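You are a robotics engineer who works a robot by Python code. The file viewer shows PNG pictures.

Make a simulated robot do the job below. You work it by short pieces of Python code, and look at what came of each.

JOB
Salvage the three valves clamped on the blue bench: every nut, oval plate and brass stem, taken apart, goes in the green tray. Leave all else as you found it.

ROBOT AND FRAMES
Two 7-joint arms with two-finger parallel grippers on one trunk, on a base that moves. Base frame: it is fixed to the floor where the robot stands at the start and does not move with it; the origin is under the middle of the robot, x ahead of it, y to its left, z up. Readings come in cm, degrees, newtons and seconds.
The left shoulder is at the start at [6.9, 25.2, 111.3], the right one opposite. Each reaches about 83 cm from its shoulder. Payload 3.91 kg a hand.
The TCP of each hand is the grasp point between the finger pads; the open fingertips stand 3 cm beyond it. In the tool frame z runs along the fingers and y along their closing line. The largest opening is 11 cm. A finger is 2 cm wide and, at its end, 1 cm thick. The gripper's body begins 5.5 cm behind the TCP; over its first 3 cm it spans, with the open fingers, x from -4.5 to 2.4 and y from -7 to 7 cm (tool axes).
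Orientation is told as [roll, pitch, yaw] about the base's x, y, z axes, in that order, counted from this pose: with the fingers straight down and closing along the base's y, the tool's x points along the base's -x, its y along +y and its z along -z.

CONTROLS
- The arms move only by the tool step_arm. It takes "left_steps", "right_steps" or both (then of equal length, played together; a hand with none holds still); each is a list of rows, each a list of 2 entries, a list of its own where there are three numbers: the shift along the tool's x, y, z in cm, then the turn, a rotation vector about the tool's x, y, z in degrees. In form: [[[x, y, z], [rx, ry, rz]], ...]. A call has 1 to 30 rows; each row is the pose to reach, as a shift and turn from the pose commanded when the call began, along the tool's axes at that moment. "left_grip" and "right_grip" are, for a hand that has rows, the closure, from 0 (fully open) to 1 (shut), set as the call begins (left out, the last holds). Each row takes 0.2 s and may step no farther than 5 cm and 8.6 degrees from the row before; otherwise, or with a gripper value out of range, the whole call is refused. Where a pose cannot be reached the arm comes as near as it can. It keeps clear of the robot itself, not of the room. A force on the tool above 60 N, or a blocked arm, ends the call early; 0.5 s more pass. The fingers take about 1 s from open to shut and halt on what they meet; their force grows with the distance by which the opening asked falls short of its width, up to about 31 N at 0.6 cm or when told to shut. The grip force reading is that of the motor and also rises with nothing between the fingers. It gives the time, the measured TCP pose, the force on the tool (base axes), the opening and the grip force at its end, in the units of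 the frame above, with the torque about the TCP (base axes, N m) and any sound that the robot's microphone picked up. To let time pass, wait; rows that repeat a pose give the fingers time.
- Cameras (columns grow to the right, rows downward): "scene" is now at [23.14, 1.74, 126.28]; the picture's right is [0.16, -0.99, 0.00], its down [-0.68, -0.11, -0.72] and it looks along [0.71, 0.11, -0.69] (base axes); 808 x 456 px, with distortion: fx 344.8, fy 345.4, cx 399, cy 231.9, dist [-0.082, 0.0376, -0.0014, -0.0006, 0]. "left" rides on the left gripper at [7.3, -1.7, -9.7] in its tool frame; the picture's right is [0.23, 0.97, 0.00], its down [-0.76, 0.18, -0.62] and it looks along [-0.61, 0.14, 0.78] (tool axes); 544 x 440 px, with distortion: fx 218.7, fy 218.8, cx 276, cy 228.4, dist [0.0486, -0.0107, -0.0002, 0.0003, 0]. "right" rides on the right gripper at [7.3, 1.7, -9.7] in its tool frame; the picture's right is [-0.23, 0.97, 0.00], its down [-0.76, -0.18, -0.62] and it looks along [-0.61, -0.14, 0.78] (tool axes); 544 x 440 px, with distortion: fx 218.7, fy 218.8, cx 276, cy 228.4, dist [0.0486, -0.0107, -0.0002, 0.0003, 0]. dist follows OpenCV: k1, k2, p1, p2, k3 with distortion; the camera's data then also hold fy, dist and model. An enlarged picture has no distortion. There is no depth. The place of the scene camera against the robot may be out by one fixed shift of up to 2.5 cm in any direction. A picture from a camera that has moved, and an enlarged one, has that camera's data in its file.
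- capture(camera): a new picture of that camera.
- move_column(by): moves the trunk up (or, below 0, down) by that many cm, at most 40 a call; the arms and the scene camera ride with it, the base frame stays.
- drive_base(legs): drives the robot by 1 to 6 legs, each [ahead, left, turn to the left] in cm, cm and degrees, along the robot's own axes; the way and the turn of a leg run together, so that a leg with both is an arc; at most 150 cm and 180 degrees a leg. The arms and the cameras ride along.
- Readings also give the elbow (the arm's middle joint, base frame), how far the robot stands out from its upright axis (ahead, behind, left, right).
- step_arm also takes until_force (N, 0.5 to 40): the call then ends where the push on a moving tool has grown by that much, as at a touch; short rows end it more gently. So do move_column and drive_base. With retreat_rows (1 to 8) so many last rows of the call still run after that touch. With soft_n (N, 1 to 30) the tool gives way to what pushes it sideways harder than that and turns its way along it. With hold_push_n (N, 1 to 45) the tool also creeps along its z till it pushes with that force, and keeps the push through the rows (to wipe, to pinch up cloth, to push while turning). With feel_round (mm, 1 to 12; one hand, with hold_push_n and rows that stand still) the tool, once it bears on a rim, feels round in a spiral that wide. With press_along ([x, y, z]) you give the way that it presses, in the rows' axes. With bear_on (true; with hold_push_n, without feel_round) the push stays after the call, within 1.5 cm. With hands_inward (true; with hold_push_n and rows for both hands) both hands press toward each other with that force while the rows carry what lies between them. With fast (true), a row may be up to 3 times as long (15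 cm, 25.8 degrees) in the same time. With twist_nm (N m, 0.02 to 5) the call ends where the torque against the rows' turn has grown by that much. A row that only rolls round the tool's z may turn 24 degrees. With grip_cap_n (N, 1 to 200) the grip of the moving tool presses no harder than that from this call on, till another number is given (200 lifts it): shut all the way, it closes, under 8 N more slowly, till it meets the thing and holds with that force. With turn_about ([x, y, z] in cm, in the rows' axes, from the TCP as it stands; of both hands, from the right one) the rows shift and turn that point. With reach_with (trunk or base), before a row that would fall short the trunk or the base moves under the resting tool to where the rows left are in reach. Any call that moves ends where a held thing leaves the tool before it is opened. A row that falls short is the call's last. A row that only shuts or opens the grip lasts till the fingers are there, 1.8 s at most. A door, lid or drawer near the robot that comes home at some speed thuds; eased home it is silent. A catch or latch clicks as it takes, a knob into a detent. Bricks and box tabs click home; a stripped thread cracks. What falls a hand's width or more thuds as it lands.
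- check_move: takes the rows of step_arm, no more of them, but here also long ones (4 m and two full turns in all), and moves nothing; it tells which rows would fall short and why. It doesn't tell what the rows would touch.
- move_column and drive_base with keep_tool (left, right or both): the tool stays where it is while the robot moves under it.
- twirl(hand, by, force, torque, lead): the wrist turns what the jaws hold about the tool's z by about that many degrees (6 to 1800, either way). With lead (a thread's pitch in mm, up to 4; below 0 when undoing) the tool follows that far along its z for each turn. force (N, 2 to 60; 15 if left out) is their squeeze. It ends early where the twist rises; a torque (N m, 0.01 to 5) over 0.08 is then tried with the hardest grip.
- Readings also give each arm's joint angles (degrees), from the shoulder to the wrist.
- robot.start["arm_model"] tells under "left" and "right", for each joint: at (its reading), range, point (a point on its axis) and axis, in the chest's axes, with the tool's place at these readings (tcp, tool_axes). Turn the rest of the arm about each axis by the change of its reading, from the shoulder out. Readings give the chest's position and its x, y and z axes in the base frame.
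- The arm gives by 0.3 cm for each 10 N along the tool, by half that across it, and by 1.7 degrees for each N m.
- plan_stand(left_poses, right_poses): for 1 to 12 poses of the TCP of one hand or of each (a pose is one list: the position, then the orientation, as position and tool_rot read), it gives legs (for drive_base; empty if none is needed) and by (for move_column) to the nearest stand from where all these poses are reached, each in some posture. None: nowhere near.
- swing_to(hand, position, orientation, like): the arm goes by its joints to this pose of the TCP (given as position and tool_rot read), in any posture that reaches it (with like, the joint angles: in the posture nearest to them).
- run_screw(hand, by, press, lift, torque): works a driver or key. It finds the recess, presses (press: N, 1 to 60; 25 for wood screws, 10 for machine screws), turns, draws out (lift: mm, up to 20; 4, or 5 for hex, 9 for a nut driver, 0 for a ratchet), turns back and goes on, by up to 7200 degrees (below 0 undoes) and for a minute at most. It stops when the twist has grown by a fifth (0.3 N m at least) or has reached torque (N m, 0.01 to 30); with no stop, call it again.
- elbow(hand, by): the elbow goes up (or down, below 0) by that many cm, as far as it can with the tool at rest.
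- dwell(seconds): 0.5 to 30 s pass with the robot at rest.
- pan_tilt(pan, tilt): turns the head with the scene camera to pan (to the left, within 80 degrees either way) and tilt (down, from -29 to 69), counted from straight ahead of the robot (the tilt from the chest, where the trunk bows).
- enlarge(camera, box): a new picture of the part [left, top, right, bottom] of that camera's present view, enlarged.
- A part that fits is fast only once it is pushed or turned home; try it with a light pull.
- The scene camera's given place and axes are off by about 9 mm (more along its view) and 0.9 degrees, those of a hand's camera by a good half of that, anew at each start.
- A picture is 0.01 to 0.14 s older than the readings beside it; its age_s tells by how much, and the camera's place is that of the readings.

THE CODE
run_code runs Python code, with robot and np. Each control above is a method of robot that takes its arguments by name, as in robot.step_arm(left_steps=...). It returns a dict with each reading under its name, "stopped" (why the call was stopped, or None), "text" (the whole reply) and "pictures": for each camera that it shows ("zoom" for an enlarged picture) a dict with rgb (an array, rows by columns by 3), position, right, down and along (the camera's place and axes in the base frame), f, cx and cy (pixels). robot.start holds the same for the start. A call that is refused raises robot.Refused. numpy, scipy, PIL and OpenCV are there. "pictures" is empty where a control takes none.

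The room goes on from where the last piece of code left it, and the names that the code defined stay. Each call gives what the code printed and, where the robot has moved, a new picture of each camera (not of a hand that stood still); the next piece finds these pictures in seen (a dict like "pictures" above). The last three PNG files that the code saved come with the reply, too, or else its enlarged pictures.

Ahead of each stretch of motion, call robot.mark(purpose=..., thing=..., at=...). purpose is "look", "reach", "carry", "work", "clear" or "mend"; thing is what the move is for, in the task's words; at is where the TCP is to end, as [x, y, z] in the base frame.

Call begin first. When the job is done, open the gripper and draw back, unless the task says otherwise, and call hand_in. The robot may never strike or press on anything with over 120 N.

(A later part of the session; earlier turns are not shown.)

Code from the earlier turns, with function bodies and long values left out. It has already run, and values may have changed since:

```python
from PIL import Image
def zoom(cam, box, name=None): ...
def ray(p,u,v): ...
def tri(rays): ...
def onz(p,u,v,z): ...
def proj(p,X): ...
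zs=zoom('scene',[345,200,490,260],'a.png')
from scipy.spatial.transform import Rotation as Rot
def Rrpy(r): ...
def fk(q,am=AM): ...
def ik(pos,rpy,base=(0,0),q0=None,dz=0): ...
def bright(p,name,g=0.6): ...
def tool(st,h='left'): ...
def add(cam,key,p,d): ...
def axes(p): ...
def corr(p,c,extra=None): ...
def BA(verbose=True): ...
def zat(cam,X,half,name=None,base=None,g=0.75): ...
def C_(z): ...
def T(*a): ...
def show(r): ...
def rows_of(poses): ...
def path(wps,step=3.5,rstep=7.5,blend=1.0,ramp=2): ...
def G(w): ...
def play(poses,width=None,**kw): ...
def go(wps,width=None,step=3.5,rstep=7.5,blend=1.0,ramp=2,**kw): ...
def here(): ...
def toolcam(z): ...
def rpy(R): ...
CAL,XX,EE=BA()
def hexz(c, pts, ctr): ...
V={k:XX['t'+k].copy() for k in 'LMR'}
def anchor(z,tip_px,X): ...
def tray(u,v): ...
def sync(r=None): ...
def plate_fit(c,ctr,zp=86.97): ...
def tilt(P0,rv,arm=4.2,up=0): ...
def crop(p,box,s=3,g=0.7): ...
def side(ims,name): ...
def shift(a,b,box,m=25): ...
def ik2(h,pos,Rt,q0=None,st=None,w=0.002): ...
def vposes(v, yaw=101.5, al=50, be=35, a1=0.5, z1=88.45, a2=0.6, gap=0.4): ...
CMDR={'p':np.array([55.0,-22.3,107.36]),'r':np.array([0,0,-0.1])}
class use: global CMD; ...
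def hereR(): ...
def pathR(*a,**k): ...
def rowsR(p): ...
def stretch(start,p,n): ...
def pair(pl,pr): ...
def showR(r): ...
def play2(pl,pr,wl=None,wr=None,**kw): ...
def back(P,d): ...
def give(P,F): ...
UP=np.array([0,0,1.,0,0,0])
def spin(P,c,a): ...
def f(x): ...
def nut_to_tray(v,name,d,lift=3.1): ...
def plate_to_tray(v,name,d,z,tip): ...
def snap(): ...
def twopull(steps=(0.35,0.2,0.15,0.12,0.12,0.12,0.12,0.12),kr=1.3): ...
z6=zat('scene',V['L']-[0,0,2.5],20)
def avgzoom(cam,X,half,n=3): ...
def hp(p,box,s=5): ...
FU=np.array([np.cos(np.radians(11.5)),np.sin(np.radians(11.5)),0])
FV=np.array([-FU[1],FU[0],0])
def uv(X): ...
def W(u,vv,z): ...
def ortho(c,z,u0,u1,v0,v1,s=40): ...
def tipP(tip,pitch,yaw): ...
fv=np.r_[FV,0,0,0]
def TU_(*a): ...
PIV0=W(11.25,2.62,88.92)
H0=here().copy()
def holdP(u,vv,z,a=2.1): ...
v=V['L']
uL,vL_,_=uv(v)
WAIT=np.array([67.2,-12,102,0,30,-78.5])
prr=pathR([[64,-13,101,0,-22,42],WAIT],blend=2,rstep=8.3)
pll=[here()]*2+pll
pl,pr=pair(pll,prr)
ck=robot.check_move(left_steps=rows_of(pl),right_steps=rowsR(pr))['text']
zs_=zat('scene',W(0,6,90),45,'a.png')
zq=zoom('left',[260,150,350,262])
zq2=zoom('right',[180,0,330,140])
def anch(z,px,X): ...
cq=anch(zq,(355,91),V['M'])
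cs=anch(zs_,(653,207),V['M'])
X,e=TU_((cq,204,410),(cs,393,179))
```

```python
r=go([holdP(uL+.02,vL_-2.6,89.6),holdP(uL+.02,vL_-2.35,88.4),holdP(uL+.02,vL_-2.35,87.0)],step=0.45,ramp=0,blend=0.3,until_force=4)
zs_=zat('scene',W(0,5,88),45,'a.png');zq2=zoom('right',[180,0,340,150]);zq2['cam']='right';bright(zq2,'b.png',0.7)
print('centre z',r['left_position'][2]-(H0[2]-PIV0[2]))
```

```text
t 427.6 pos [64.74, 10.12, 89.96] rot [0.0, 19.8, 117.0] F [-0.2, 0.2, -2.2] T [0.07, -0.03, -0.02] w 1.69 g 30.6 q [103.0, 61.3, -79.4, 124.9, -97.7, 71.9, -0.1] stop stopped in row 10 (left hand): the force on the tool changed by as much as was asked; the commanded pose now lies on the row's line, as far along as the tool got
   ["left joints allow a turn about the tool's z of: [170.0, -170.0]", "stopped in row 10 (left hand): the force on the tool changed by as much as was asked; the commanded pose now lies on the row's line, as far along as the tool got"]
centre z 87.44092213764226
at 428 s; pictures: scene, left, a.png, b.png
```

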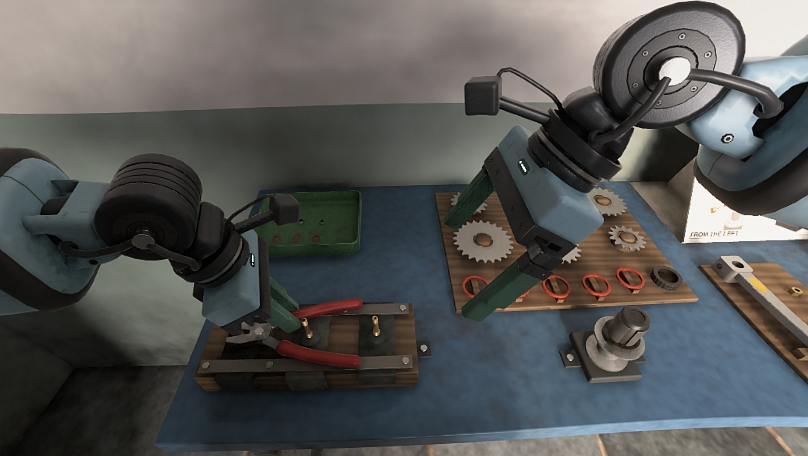

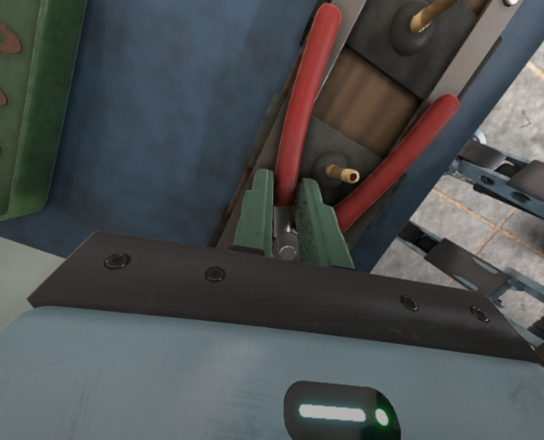

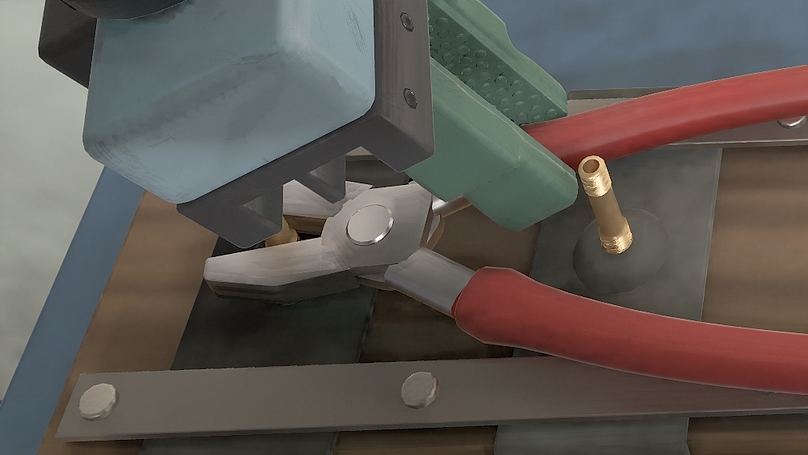

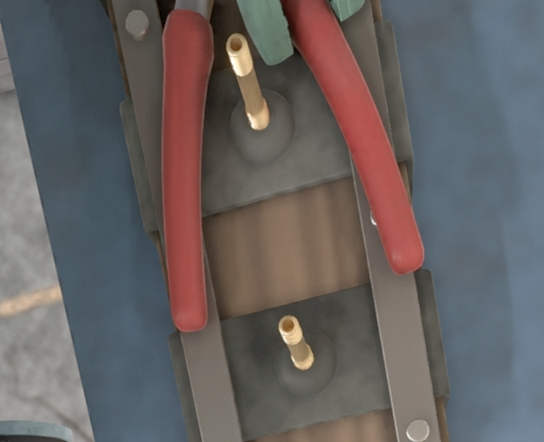

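```python
robot.mark(purpose="clear",thing="pliers' far handle",at=(here()[:3]+[0,0,5]).tolist())
r=play([here()-0.05*UP],width=2.5)
PLs,_=vposes(v,80,al=50,a1=0.8,z1=89.9)
SG=tipP(W(0,-5.5,87.42),25,-78.5);print(SG)
robot.mark(purpose="reach",thing="pliers' handles, to squeeze them on the left stem",at=SG[:3].tolist())
pll=path([here()+5*UP,back(PLs,4)+1.5*UP],blend=1.0,step=2.2,ramp=1)
prr=[hereR()]*4+pathR([SG+7*UP-1.5*fv,SG+2.2*UP],blend=2,step=2.5)
n=max(len(pll),len(prr));pll+= [pll[-1]]*(n-len(pll));prr+=[prr[-1]]*(n-len(prr))
ck=robot.check_move(left_steps=rows_of(pll),right_steps=rowsR(prr))['text'];print(ck,n)
if 'every row' in ck: r=play2(pll,prr)
zl_=zat('left',v-[0,0,2.5],60,'a.png')
full=robot.capture(camera='right')['pictures']['right']
Image.fromarray(ortho(corr(full,CAL['right']),87.35,-7,7,-10,6,55)).save('b.png');print(uv(np.array(r['right_position'])))
```

```text
t 428.1 pos [64.76, 10.11, 89.97] rot [0.0, 19.8, 117.0] F [0.3, 0.5, 0.3] T [0.01, -0.01, 0.0] w 2.51 g 0.2 q [103.0, 61.2, -79.4, 124.9, -97.7, 71.9, -0.1] stop None
   ["left joints allow a turn about the tool's z of: [170.0, -170.0]"]
[ 64.75  -0.22  90.14   0.    25.   -78.5 ]
every row is in reach 13
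t 431.1 pos [62.57, 19.91, 95.07] rot [-0.4, 50.0, 79.7] F [-0.1, -0.5, 0.5] T [0.0, -0.01, -0.01] w 2.51 g 0.1 q [92.5, 77.4, -67.6, 106.3, -47.3, 75.3, -79.4] stop None
   ["left joints allow a turn about the tool's z of: [90.0, -250.0]", "right joints allow a turn about the tool's z of: [190.0, -150.0]"]
   R pos [64.65, -0.26, 92.46] rot [-0.2, 25.2, -78.4] F [-0.4, 0.5, 0.1] T [0.01, 0.0, 0.0] w 10.99 g 0.0 q [112.7, 8.7, -86.7, 93.2, -87.5, 68.8, -19.0]
[-0.1  -6.79 92.46]
at 431 s; pictures: scene, right, left, a.png, b.png
```

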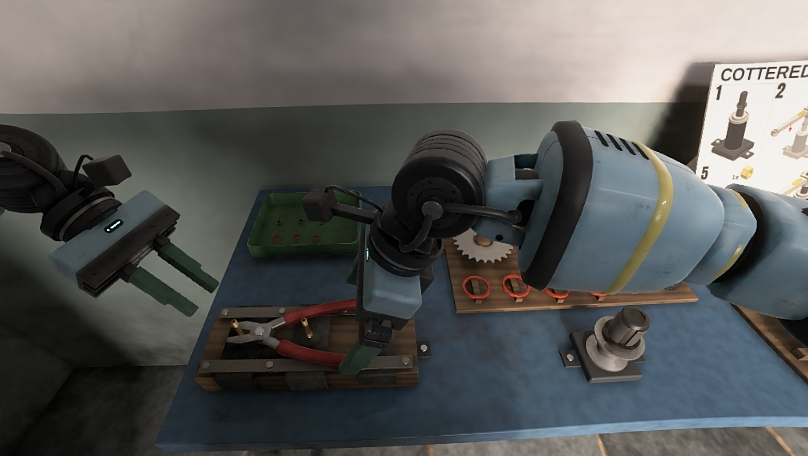

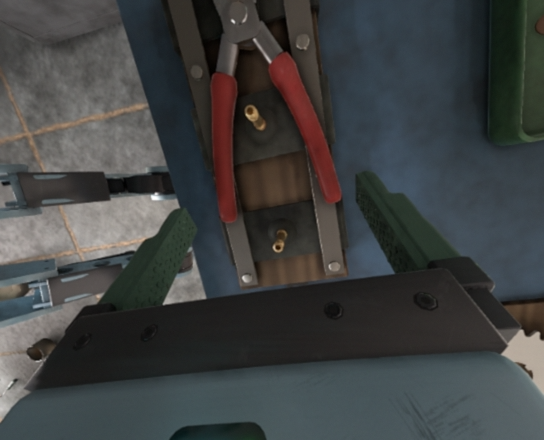

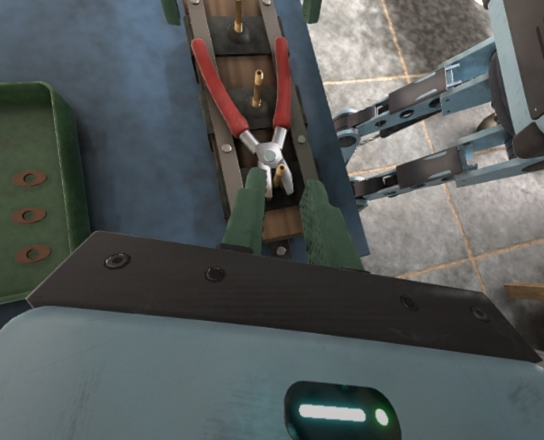

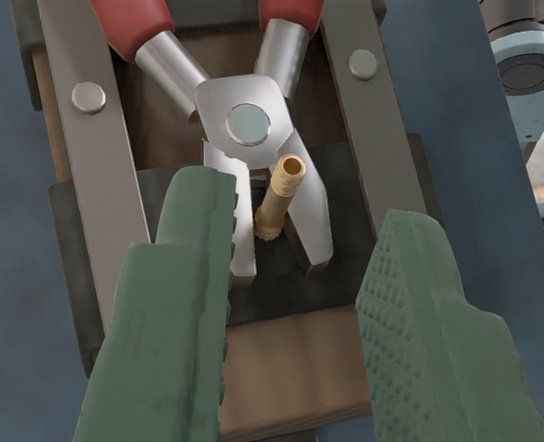

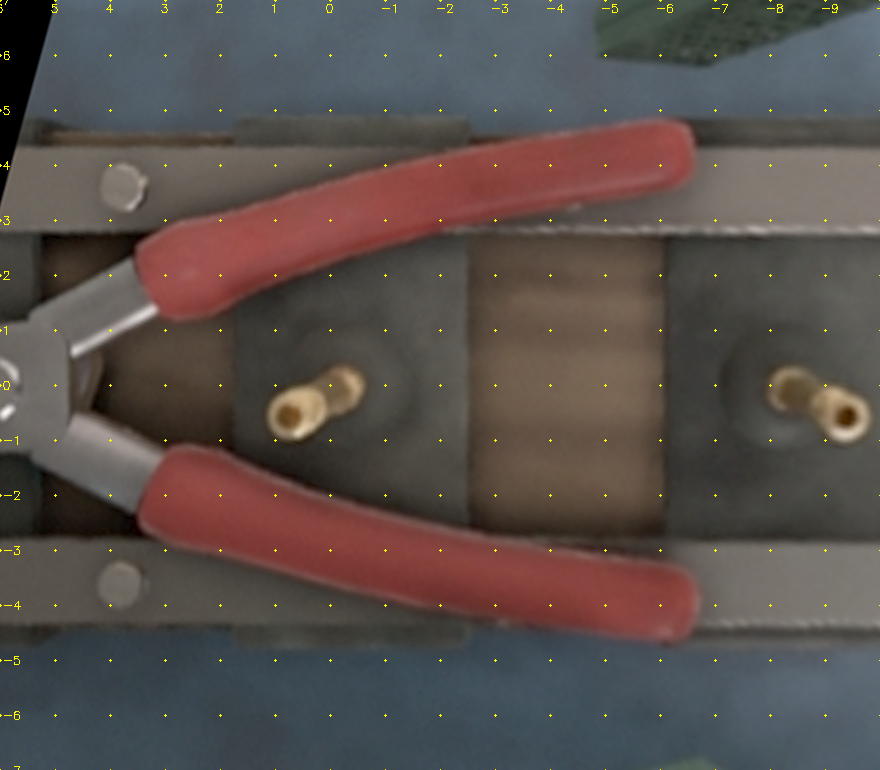

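```python
CMDR['p']=CMDR['p']+np.array([-0.08,-0.02,0.08])
SG=tipP(W(0.03,-5.0,87.15),25,-78.5)
r=play2(None,pathR([SG],step=0.6,ramp=0),until_force=5)
zl0_=zat('left',v-[0,0,2.5],35)
if not r['stopped']:
    robot.mark(purpose="work",thing="squeeze the pliers on the brass stem of the left valve",at=SG[:3].tolist())
    r=play2(None,[hereR()],wr=0,grip_cap_n=22)
zl1_=zat('left',v-[0,0,2.5],35,'a.png');zs_=zat('scene',v-[0,0,2.5],25,'b.png')
```

```text
t 432.6 pos [62.57, 19.9, 95.07] rot [-0.4, 50.0, 79.7] F [0.3, 0.5, 0.1] T [0.0, -0.01, 0.0] w 2.51 g 0.0 q [92.5, 77.4, -67.6, 106.3, -47.3, 75.3, -79.4] stop None
   ["right joints allow a turn about the tool's z of: [190.0, -150.0]"]
   R pos [64.5, -0.02, 89.87] rot [-0.1, 25.2, -78.3] F [-0.1, 0.0, 0.6] T [-0.02, -0.02, -0.01] w 10.99 g 0.0 q [110.5, 8.1, -88.4, 92.2, -89.7, 66.9, -19.6]
t 434.5 pos [62.55, 19.95, 95.08] rot [-0.4, 50.0, 79.7] F [-0.1, -0.6, -0.6] T [0.01, 0.01, -0.01] w 2.51 g 0.0 q [92.5, 77.4, -67.6, 106.3, -47.2, 75.3, -79.5] stop None
   ["right joints allow a turn about the tool's z of: [190.0, -150.0]"]
   R pos [64.55, -0.04, 89.96] rot [-0.2, 24.9, -78.3] F [0.2, -3.6, 0.0] T [-0.06, -0.01, 0.03] w 8.11 g 17.3 q [111.5, 8.1, -89.5, 92.1, -88.7, 66.1, -19.7]
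at 435 s; pictures: scene, right, a.png, b.png
```

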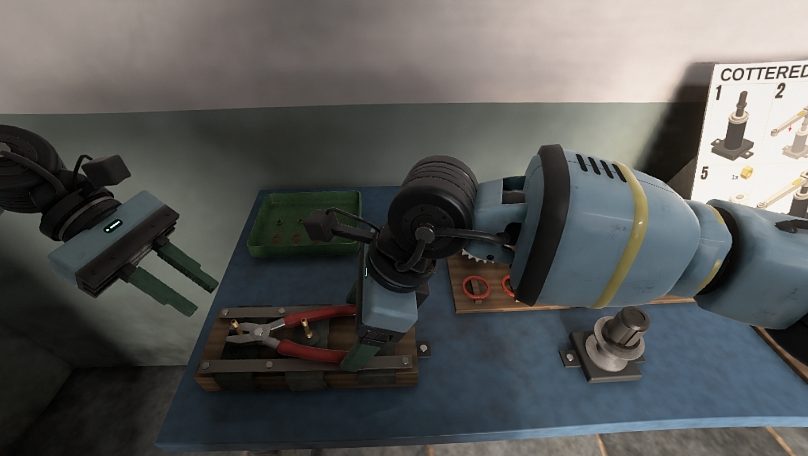

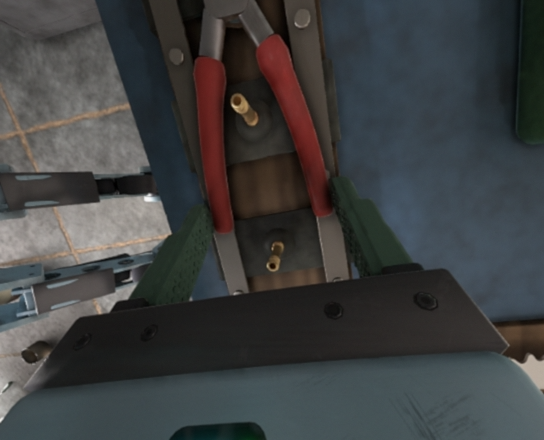

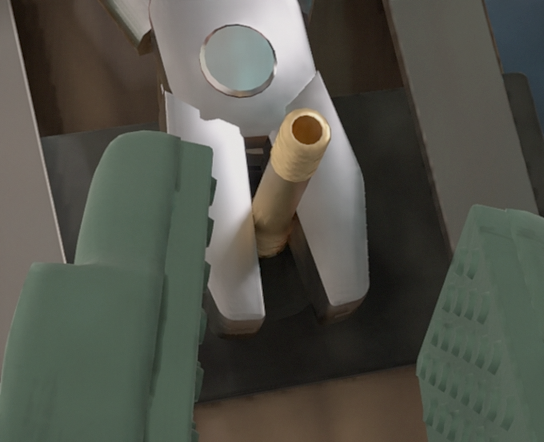

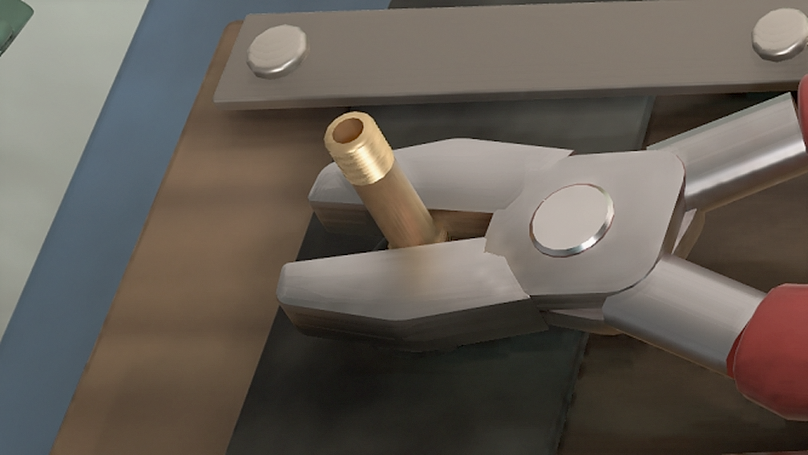

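```python
def pitchR(P,c,th,extra=np.zeros(3)):
    # raise the handles (which lie toward -v) by th degrees about the u axis through c
    Q=Rot.from_rotvec(-np.radians(th)*FU).as_matrix()
    return np.r_[c+Q@(P[:3]-c)+extra,P[3],P[4]-th,P[5]]
def rep(r,c):
    F=np.array(r['right_contact_force']);M=np.array(r['right_wrist_torque'])+np.cross((np.array(r['right_position'])-c)/100,F)
    print('      Fuvz',np.array([F@FU,F@FV,F[2]]),'M about jaws',round(M@FU,2));return M@FU
robot.mark(purpose="work",thing="prise the brass stem of the left valve out with the pliers",at=W(0,-3,98).tolist())
S0_=hereR()-0.05*fv;cj=W(0.02,8.5,87.3)
print(pitchR(S0_,cj,10)-S0_)
th=0
for th in (2,5,8,12,16):
    r=play2(None,[pitchR(S0_,cj,th-1),pitchR(S0_,cj,th)]);M=rep(r,cj)
    if r['stopped'] or M>1.8 or r['right_width']<7: break
zl1_=zat('left',v-[0,0,2.5],35,'a.png');zs_=zat('scene',v-[0,0,2.5],25,'b.png')
```

```text
[ -0.13   0.66   2.53   0.   -10.     0.  ]
t 435.2 pos [62.59, 19.95, 95.08] rot [-0.4, 50.0, 79.7] F [-0.3, 0.2, 0.7] T [-0.01, -0.03, 0.01] w 2.51 g 0.0 q [92.5, 77.4, -67.6, 106.3, -47.2, 75.3, -79.5] stop None
   ["right joints allow a turn about the tool's z of: [190.0, -150.0]"]
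   R pos [64.7, 0.08, 90.47] rot [-0.1, 22.9, -78.5] F [0.3, -1.9, -1.8] T [-0.1, -0.07, 0.04] w 8.12 g 16.6 q [112.7, 7.1, -89.8, 91.6, -88.4, 67.9, -18.7]
      Fuvz [-0.08 -1.92 -1.8 ] M about jaws 0.22
t 436.0 pos [62.59, 19.91, 95.09] rot [-0.4, 50.0, 79.7] F [0.2, -0.7, 0.0] T [-0.01, 0.03, 0.03] w 2.51 g 0.1 q [92.5, 77.4, -67.6, 106.3, -47.2, 75.3, -79.5] stop None
   ["right joints allow a turn about the tool's z of: [190.0, -150.0]"]
   R pos [64.68, 0.17, 91.25] rot [-0.3, 19.9, -78.4] F [0.3, -5.1, -1.7] T [-0.14, -0.04, 0.08] w 8.12 g 16.8 q [114.6, 5.2, -90.0, 90.2, -87.6, 70.8, -17.9]
      Fuvz [-0.72 -5.06 -1.7 ] M about jaws 0.31
t 437.0 pos [62.59, 19.92, 95.09] rot [-0.4, 50.0, 79.7] F [0.2, 0.0, -0.9] T [0.01, 0.04, 0.02] w 2.51 g 0.0 q [92.5, 77.4, -67.6, 106.3, -47.2, 75.3, -79.5] stop None
   ["right joints allow a turn about the tool's z of: [190.0, -150.0]"]
   R pos [64.39, 0.37, 91.9] rot [-0.1, 17.1, -78.3] F [1.6, -3.8, -1.6] T [-0.13, -0.05, 0.03] w 8.07 g 18.5 q [116.3, 3.6, -90.3, 89.2, -87.1, 73.2, -16.9]
      Fuvz [ 0.81 -4.04 -1.6 ] M about jaws 0.28
t 437.8 pos [62.6, 19.91, 95.09] rot [-0.4, 50.0, 79.7] F [0.1, 0.7, -0.4] T [-0.01, -0.03, -0.02] w 2.51 g 0.0 q [92.5, 77.4, -67.6, 106.3, -47.2, 75.3, -79.5] stop None
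   ["right joints allow a turn about the tool's z of: [190.0, -150.0]"]
   R pos [64.62, 0.71, 92.93] rot [-0.2, 12.7, -78.2] F [0.6, -4.9, -2.2] T [-0.14, 0.0, 0.04] w 8.05 g 17.7 q [118.7, 0.7, -90.7, 86.7, -86.0, 77.1, -16.2]
      Fuvz [-0.39 -4.92 -2.2 ] M about jaws 0.46
t 438.7 pos [62.6, 19.91, 95.09] rot [-0.4, 50.0, 79.7] F [-0.6, -0.6, 0.6] T [0.02, 0.0, -0.02] w 2.51 g 0.0 q [92.5, 77.4, -67.6, 106.3, -47.2, 75.3, -79.5] stop None
   ["right joints allow a turn about the tool's z of: [190.0, -150.0]"]
   R pos [64.4, 1.14, 94.01] rot [0.0, 8.9, -78.2] F [0.1, -4.5, -1.1] T [-0.16, 0.05, 0.12] w 8.05 g 17.6 q [121.0, -2.1, -91.1, 84.4, -85.1, 80.6, -15.6]
      Fuvz [-0.8  -4.43 -1.1 ] M about jaws 0.3
at 439 s; pictures: scene, right, a.png, b.png
```

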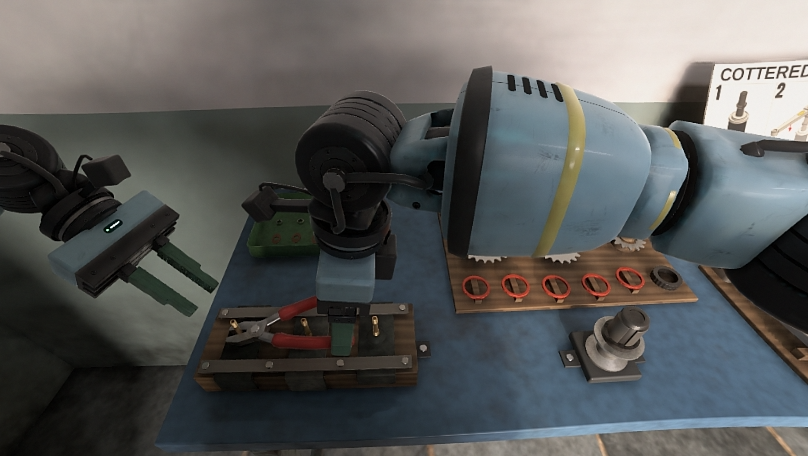

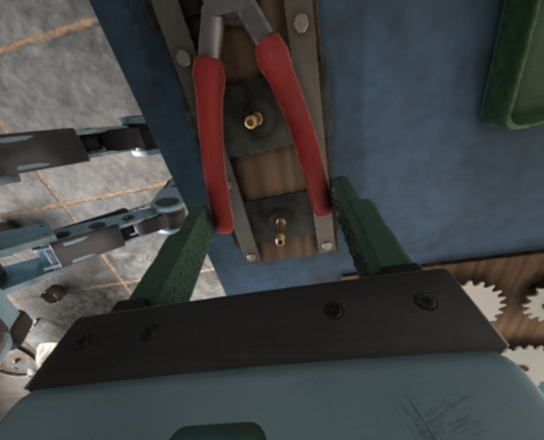

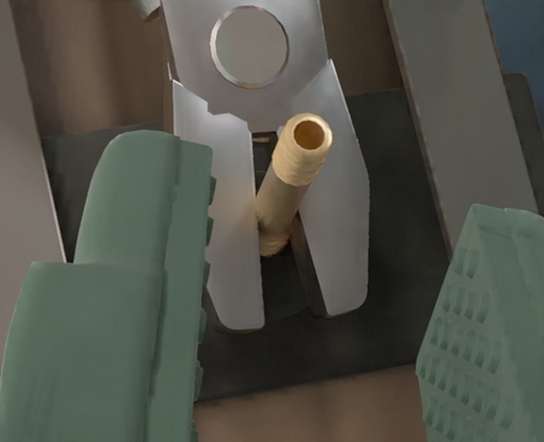

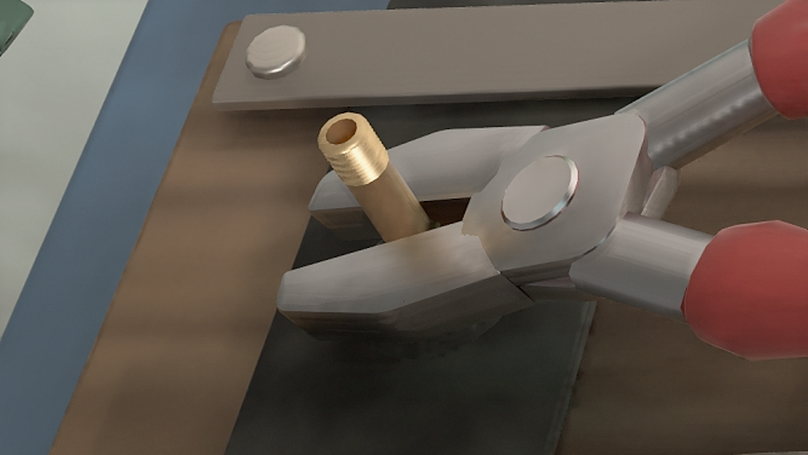

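```python
r=play2(None,[hereR()],wr=0,grip_cap_n=200)
for th in (20,24,28,32):
    ck=robot.check_move(right_steps=rowsR([pitchR(S0_,cj,th)]))['text']
    if 'every row' not in ck: print(ck);break
    r=play2(None,[pitchR(S0_,cj,th-2),pitchR(S0_,cj,th)]);M=rep(r,cj)
    if r['stopped'] or M>2.0 or r['right_width']<7: break
zl1_=zat('left',v-[0,0,2.5],35,'a.png');zs_=zat('scene',v-[0,0,2.5],25,'b.png')
```

```text
t 439.4 pos [62.59, 19.91, 95.08] rot [-0.4, 50.0, 79.7] F [0.2, -0.5, -0.5] T [-0.01, -0.01, -0.03] w 2.51 g 0.0 q [92.5, 77.4, -67.6, 106.3, -47.2, 75.3, -79.5] stop None
   ["right joints allow a turn about the tool's z of: [190.0, -150.0]"]
   R pos [64.41, 1.1, 94.05] rot [-0.2, 8.7, -78.3] F [0.4, -5.0, -0.4] T [-0.17, 0.02, 0.1] w 7.87 g 30.4 q [121.0, -2.1, -91.0, 84.3, -84.9, 80.8, -15.6]
t 440.1 pos [62.59, 19.91, 95.1] rot [-0.4, 50.0, 79.7] F [0.4, -0.3, 0.2] T [-0.02, -0.02, 0.02] w 2.51 g 0.1 q [92.5, 77.4, -67.6, 106.3, -47.2, 75.3, -79.5] stop None
   ["right joints allow a turn about the tool's z of: [190.0, -150.0]"]
   R pos [64.45, 1.52, 94.82] rot [0.0, 4.7, -78.2] F [0.7, -6.0, -1.2] T [-0.17, 0.02, 0.06] w 7.88 g 30.0 q [122.9, -5.1, -91.5, 81.5, -84.0, 84.2, -15.6]
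      Fuvz [-0.51 -6.02 -1.2 ] M about jaws 0.45
t 440.9 pos [62.59, 19.81, 95.17] rot [-0.4, 50.0, 79.7] F [-0.9, -0.1, 0.1] T [0.03, -0.02, -0.02] w 2.51 g 0.0 q [92.5, 77.4, -67.6, 106.3, -47.2, 75.3, -79.5] stop None
   ["right joints allow a turn about the tool's z of: [190.0, -150.0]"]
   R pos [64.29, 2.17, 95.62] rot [-0.1, 0.6, -78.0] F [0.1, -7.6, -1.7] T [-0.28, 0.02, 0.16] w 7.88 g 29.4 q [124.7, -8.4, -92.0, 78.0, -83.1, 87.9, -15.8]
      Fuvz [-1.42 -7.47 -1.7 ] M about jaws 0.57
t 441.7 pos [62.6, 19.8, 95.17] rot [-0.2, 50.0, 79.6] F [0.2, -0.1, 0.1] T [-0.01, -0.04, -0.03] w 2.51 g 0.0 q [92.5, 77.4, -67.6, 106.3, -47.2, 75.3, -79.5] stop None
   ["right joints allow a turn about the tool's z of: [130.0, -150.0]"]
   R pos [64.08, 2.72, 96.67] rot [0.0, -3.4, -78.3] F [1.4, -6.4, -0.9] T [-0.21, 0.05, 0.04] w 7.88 g 29.7 q [126.5, -11.8, -92.5, 74.4, -82.2, 91.4, -15.8]
      Fuvz [ 0.1  -6.55 -0.9 ] M about jaws 0.53
right hand would fall short: row 1 (row 1: the arm would meet the robot's body; short by 0.7 cm and 3.0 degrees; the last pose is in reach with the trunk moved by 5.0 cm; with reach_with the robot looks for a place from which the rows are in reach)
at 442 s; pictures: scene, right, a.png, b.png
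```

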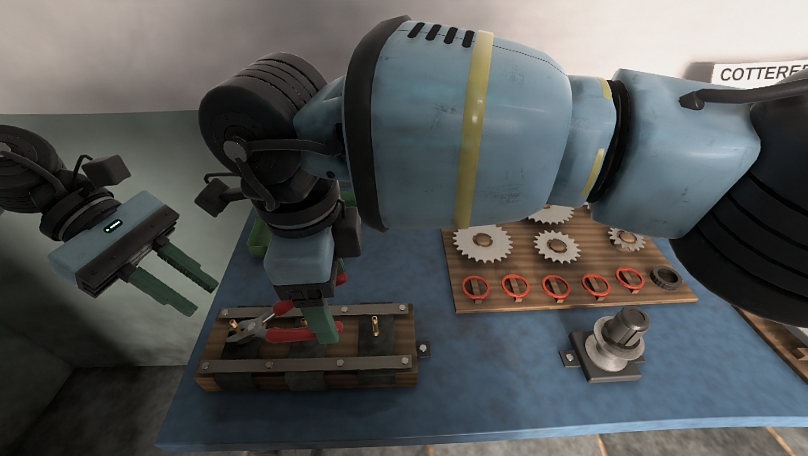

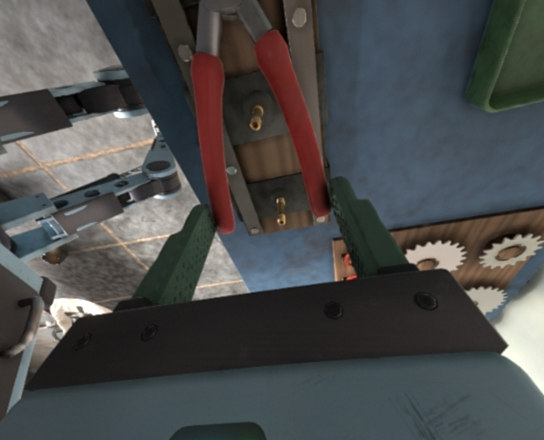

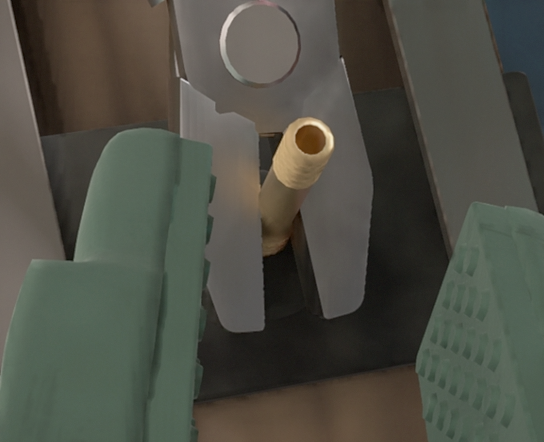

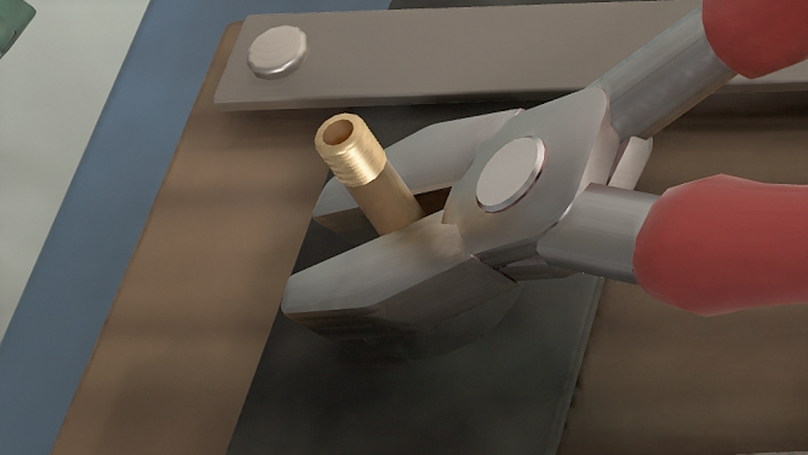

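```python
cs=anch(zs_,(275,48),XX['f1']);cl=C_(zl1_)
c0=anch(zl0_,(308,128),V['L']) if False else None
zl2_=zat('left',v-[0,0,2.5],60,'a.png');print(proj(C_(zl2_),XX['f2']),proj(C_(zl2_),XX['n2']))
print('tip',TU_((cs,338,132),(cl,311,137)))
print('rivet',TU_((cs,509,172),(cl,261,45)))
print('near nose inner top',TU_((cs,290,276),(cl,326,319)))
print('near nose outer top',TU_((cs,283,304),(cl,362,311)))
print('far nose inner top',TU_((cs,313,217),(cl,264,331)))
zs2_=zat('scene',v-[0,0,3],14,'b.png',g=0.45)
# nose thickness from the picture of the pliers lying on the bench
c=corr(zs,CAL['scene'],EE['s0'])
o,dd=ray(c,180,112);Xt=onz(c,180,112,83.2);
for zz in np.arange(82.2,83.1,0.2): print(round(zz,1),proj(c,np.r_[Xt[:2],zz]))
side([crop(zs,(160,70,440,170),4,0.6)],'c.png')
```

```text
[ 87.87 103.46] [361.66  71.07]
tip (array([-0.08,  8.5 , 90.45]), array([0.06, 0.06]))
rivet (array([-0.06,  6.55, 89.26]), array([0.05, 0.05]))
near nose inner top (array([-0.54, 10.05, 87.5 ]), array([0.04, 0.04]))
near nose outer top (array([-1.05, 10.01, 87.57]), array([0.01, 0.01]))
far nose inner top (array([ 0.42, 10.05, 87.46]), array([0.03, 0.03]))
82.2 [181.29 134.23]
82.4 [181.02 129.84]
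82.6 [180.76 125.44]
82.8 [180.49 121.01]
83.0 [180.22 116.57]
at 442 s; pictures: a.png, b.png, c.png
```

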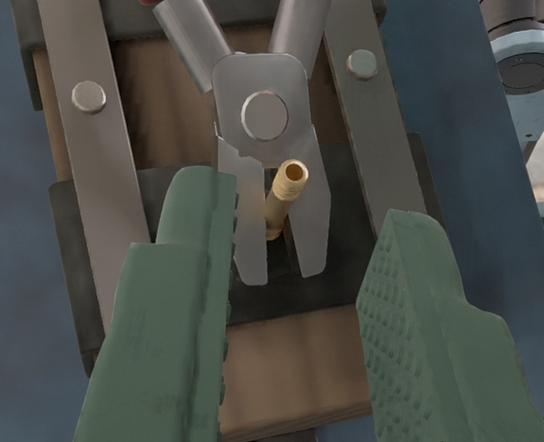

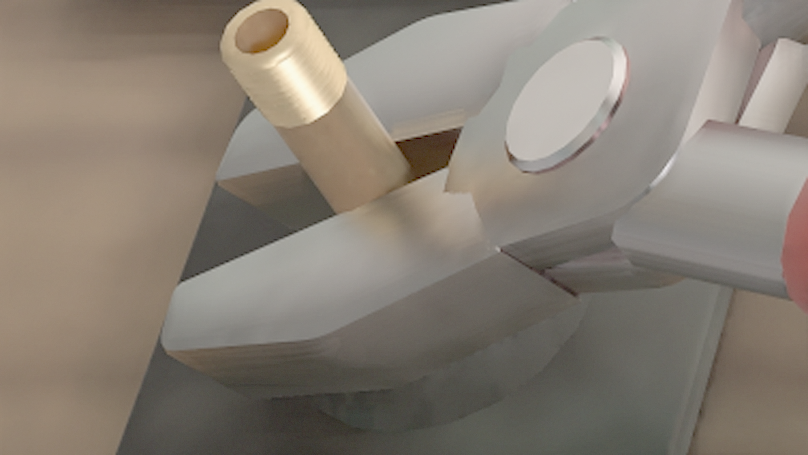

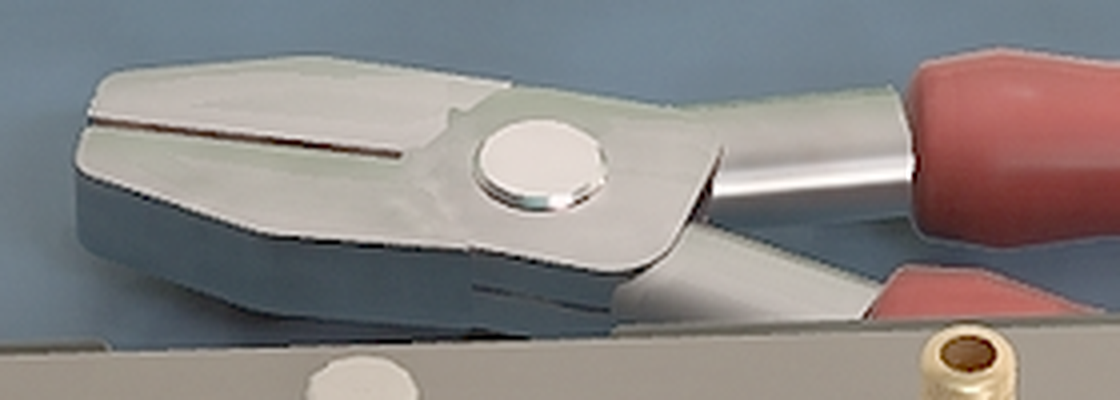

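```python
robot.mark(purpose="work",thing="twist the brass stem of the left valve with the pliers",at=hereR()[:3].tolist())
def repz(r,c):
    F=np.array(r['right_contact_force']);M=np.array(r['right_wrist_torque'])+np.cross((np.array(r['right_position'])-c)/100,F)
    print('      Fuvz',np.array([F@FU,F@FV,F[2]]),'Muvz',np.array([M@FU,M@FV,M[2]]));return M
S1_=hereR()-0.12*fv
for a in (3,7,11,15):
    P=[spin(S1_,v,a-2),spin(S1_,v,a)]
    ck=robot.check_move(right_steps=rowsR(P))['text']
    if 'every row' not in ck: print(ck);break
    r=play2(None,P);M=repz(r,cj)
    if r['stopped'] or abs(M[2])>1.3 or r['right_width']<7: break
zl1_=zat('left',v-[0,0,2.5],35,'a.png');zs_=zat('scene',v-[0,0,2.5],20,'b.png')
side([crop(q,(285,70,400,190),5,1.0) for q in (z6,zs_)],'c.png')
```

```text
t 442.4 pos [62.59, 19.82, 95.16] rot [-0.4, 49.9, 79.7] F [-0.5, -0.1, 0.2] T [-0.03, -0.04, 0.0] w 2.51 g 0.1 q [92.5, 77.4, -67.6, 106.3, -47.2, 75.3, -79.5] stop None
   ["right joints allow a turn about the tool's z of: [130.0, -150.0]"]
   R pos [64.69, 2.81, 96.51] rot [-0.3, -3.2, -75.6] F [0.8, -6.5, 1.6] T [-0.16, 0.02, 0.07] w 7.85 g 29.1 q [126.3, -12.0, -92.4, 72.8, -82.3, 91.6, -20.0]
      Fuvz [-0.51 -6.53  1.6 ] Muvz [ 0.25 -0.   -0.03]
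t 443.3 pos [62.58, 19.79, 95.18] rot [-0.4, 49.9, 79.7] F [0.1, -0.6, -0.2] T [-0.01, 0.01, 0.01] w 2.51 g 0.0 q [92.5, 77.4, -67.6, 106.3, -47.2, 75.3, -79.5] stop None
   ["right joints allow a turn about the tool's z of: [90.0, -140.0]"]
   R pos [65.75, 3.06, 96.63] rot [-0.1, -3.4, -71.0] F [1.4, -6.8, 2.3] T [-0.18, 0.07, 0.24] w 7.81 g 28.2 q [126.2, -13.0, -92.5, 70.0, -82.9, 91.8, -26.3]
      Fuvz [ 0.02 -6.94  2.3 ] Muvz [0.2  0.07 0.13]
t 443.9 pos [62.6, 19.81, 95.16] rot [-0.3, 50.0, 79.7] F [0.3, 0.3, -0.1] T [0.04, -0.01, 0.0] w 2.51 g 0.0 q [92.5, 77.4, -67.6, 106.3, -47.2, 75.3, -79.5] stop None
   ["right joints allow a turn about the tool's z of: [0.0, -140.0]"]
   R pos [66.43, 3.29, 96.68] rot [-0.2, -3.4, -67.5] F [2.5, -6.2, 1.2] T [-0.2, -0.04, 0.2] w 7.77 g 26.7 q [126.0, -13.8, -92.4, 67.5, -83.2, 92.0, -31.6]
      Fuvz [ 1.21 -6.57  1.2 ] Muvz [0.27 0.09 0.19]
t 445.1 pos [62.6, 19.81, 95.17] rot [-0.4, 50.1, 79.7] F [0.6, -0.1, 0.1] T [0.01, -0.02, -0.02] w 2.51 g 0.0 q [92.6, 77.5, -67.5, 106.4, -47.2, 75.4, -79.4] stop None
   ["right joints allow a turn about the tool's z of: [210.0, -130.0]"]
   R pos [67.1, 3.51, 96.7] rot [-0.3, -3.3, -63.3] F [1.6, -6.2, 1.2] T [-0.21, -0.04, 0.14] w 7.78 g 26.0 q [121.2, -14.8, -85.9, 64.9, -90.9, 97.0, -37.2]
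      Fuvz [ 0.33 -6.39  1.2 ] Muvz [ 0.24 -0.   -0.01]
at 445 s; pictures: scene, right, a.png, b.png, c.png
```

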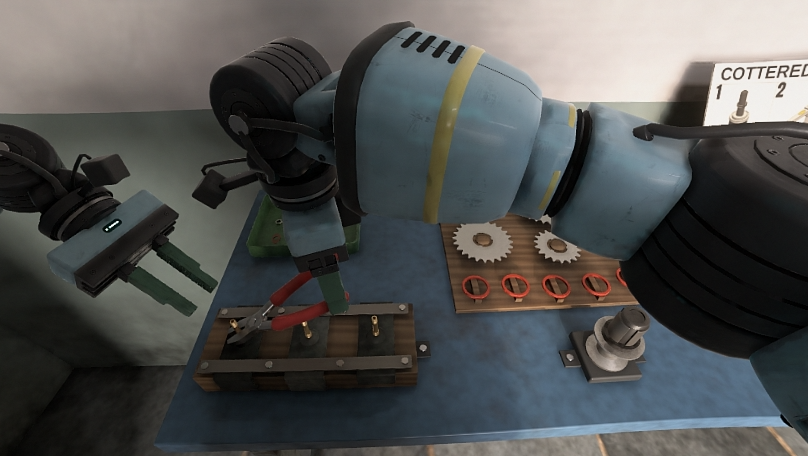

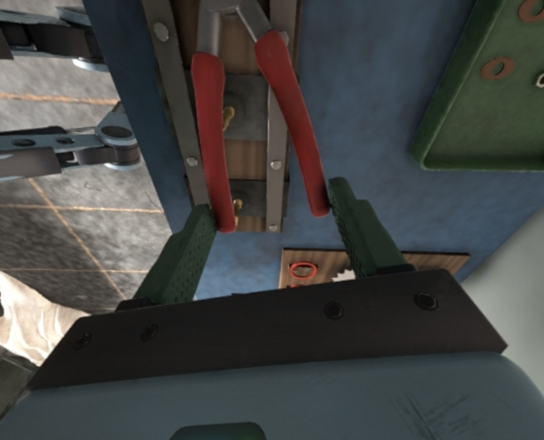

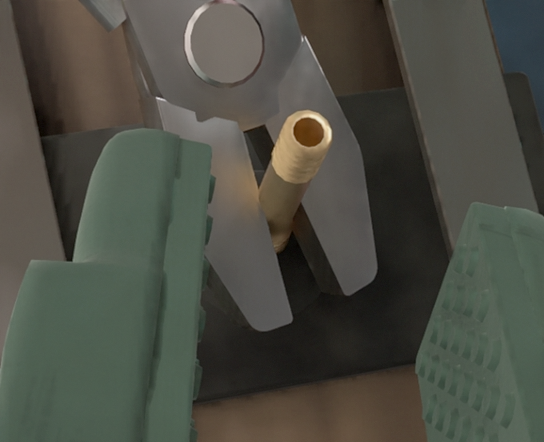

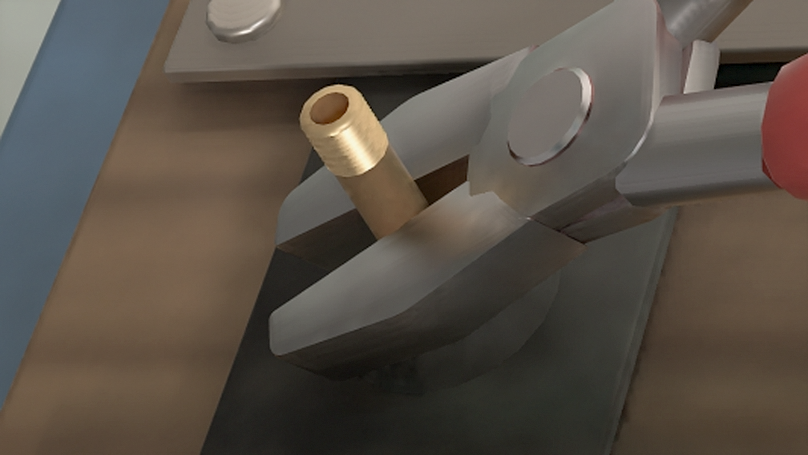

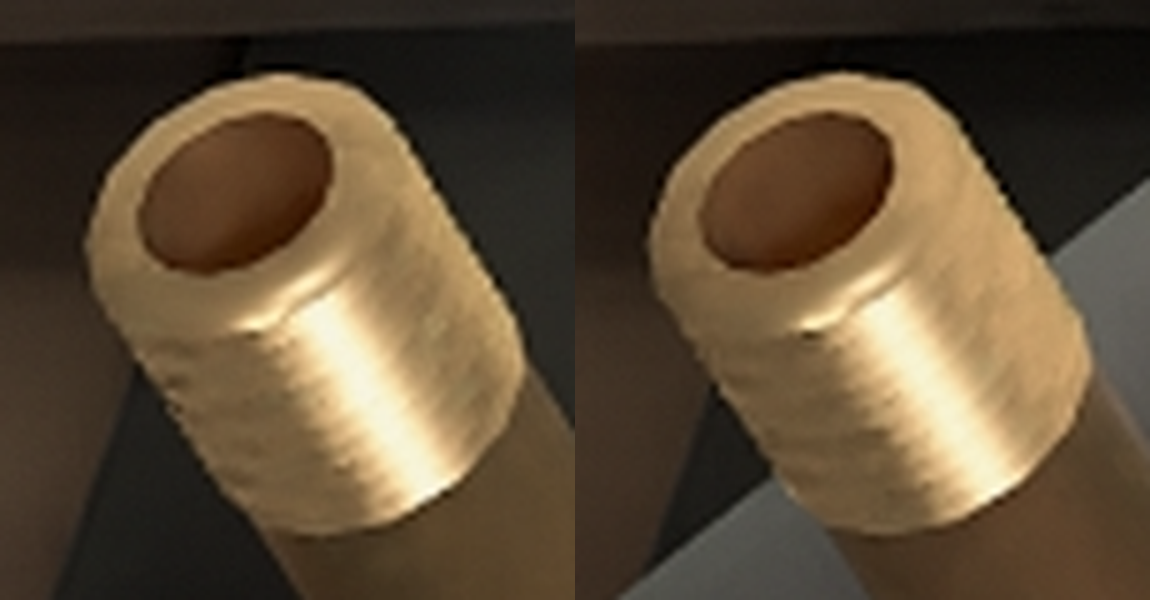

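```python
robot.mark(purpose="mend",thing="seat the pliers deeper on the left stem",at=SG[:3].tolist())
S2_=S0_-0.15*fv
seq=[(12,27),(8,25),(4,22),(1,18),(0,14),(0,10),(0,6.5),(0,3.5),(0,1.5),(0,0.3)]
r=play2(None,[spin(pitchR(S2_,cj,t_),v,a) for a,t_ in seq]);repz(r,cj)
r=play2(None,[hereR()],wr=9.6)
zl1_=zat('left',v-[0,0,2.5],35,'a.png')
def rview(name,z=87.35,u0=-7,u1=7,v0=-10,v1=6,ref=None):
    full=robot.capture(camera='right')['pictures']['right'];c=corr(full,CAL['right'])
    Image.fromarray(ortho(c,z,u0,u1,v0,v1,55)).save(name)
rview('b.png')
```

```text
t 447.5 pos [62.59, 19.8, 95.18] rot [-0.4, 50.1, 79.7] F [0.3, -0.5, -0.2] T [0.01, 0.01, -0.01] w 2.51 g 0.1 q [92.6, 77.5, -67.5, 106.4, -47.2, 75.4, -79.4] stop None
   ["right joints allow a turn about the tool's z of: [190.0, -150.0]"]
   R pos [64.74, -0.25, 90.06] rot [0.0, 24.4, -78.2] F [0.0, -7.4, 0.1] T [-0.2, 0.02, 0.29] w 7.79 g 26.3 q [104.7, 7.7, -81.2, 92.3, -95.4, 74.3, -19.8]
      Fuvz [-1.48 -7.25  0.1 ] Muvz [-0.01  0.02  0.07]
t 448.9 pos [62.58, 19.86, 95.15] rot [-0.4, 50.1, 79.7] F [-0.7, 0.7, 0.8] T [0.02, 0.04, -0.03] w 2.51 g 0.1 q [92.6, 77.5, -67.5, 106.3, -47.2, 75.4, -79.4] stop None
   ["right joints allow a turn about the tool's z of: [190.0, -150.0]"]
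   R pos [64.79, -0.28, 90.11] rot [0.0, 24.1, -78.2] F [-0.5, 0.4, 0.9] T [-0.03, -0.02, -0.02] w 9.65 g 0.1 q [104.9, 7.7, -81.2, 92.2, -95.3, 74.6, -20.0]
at 449 s; pictures: scene, right, a.png, b.png
```

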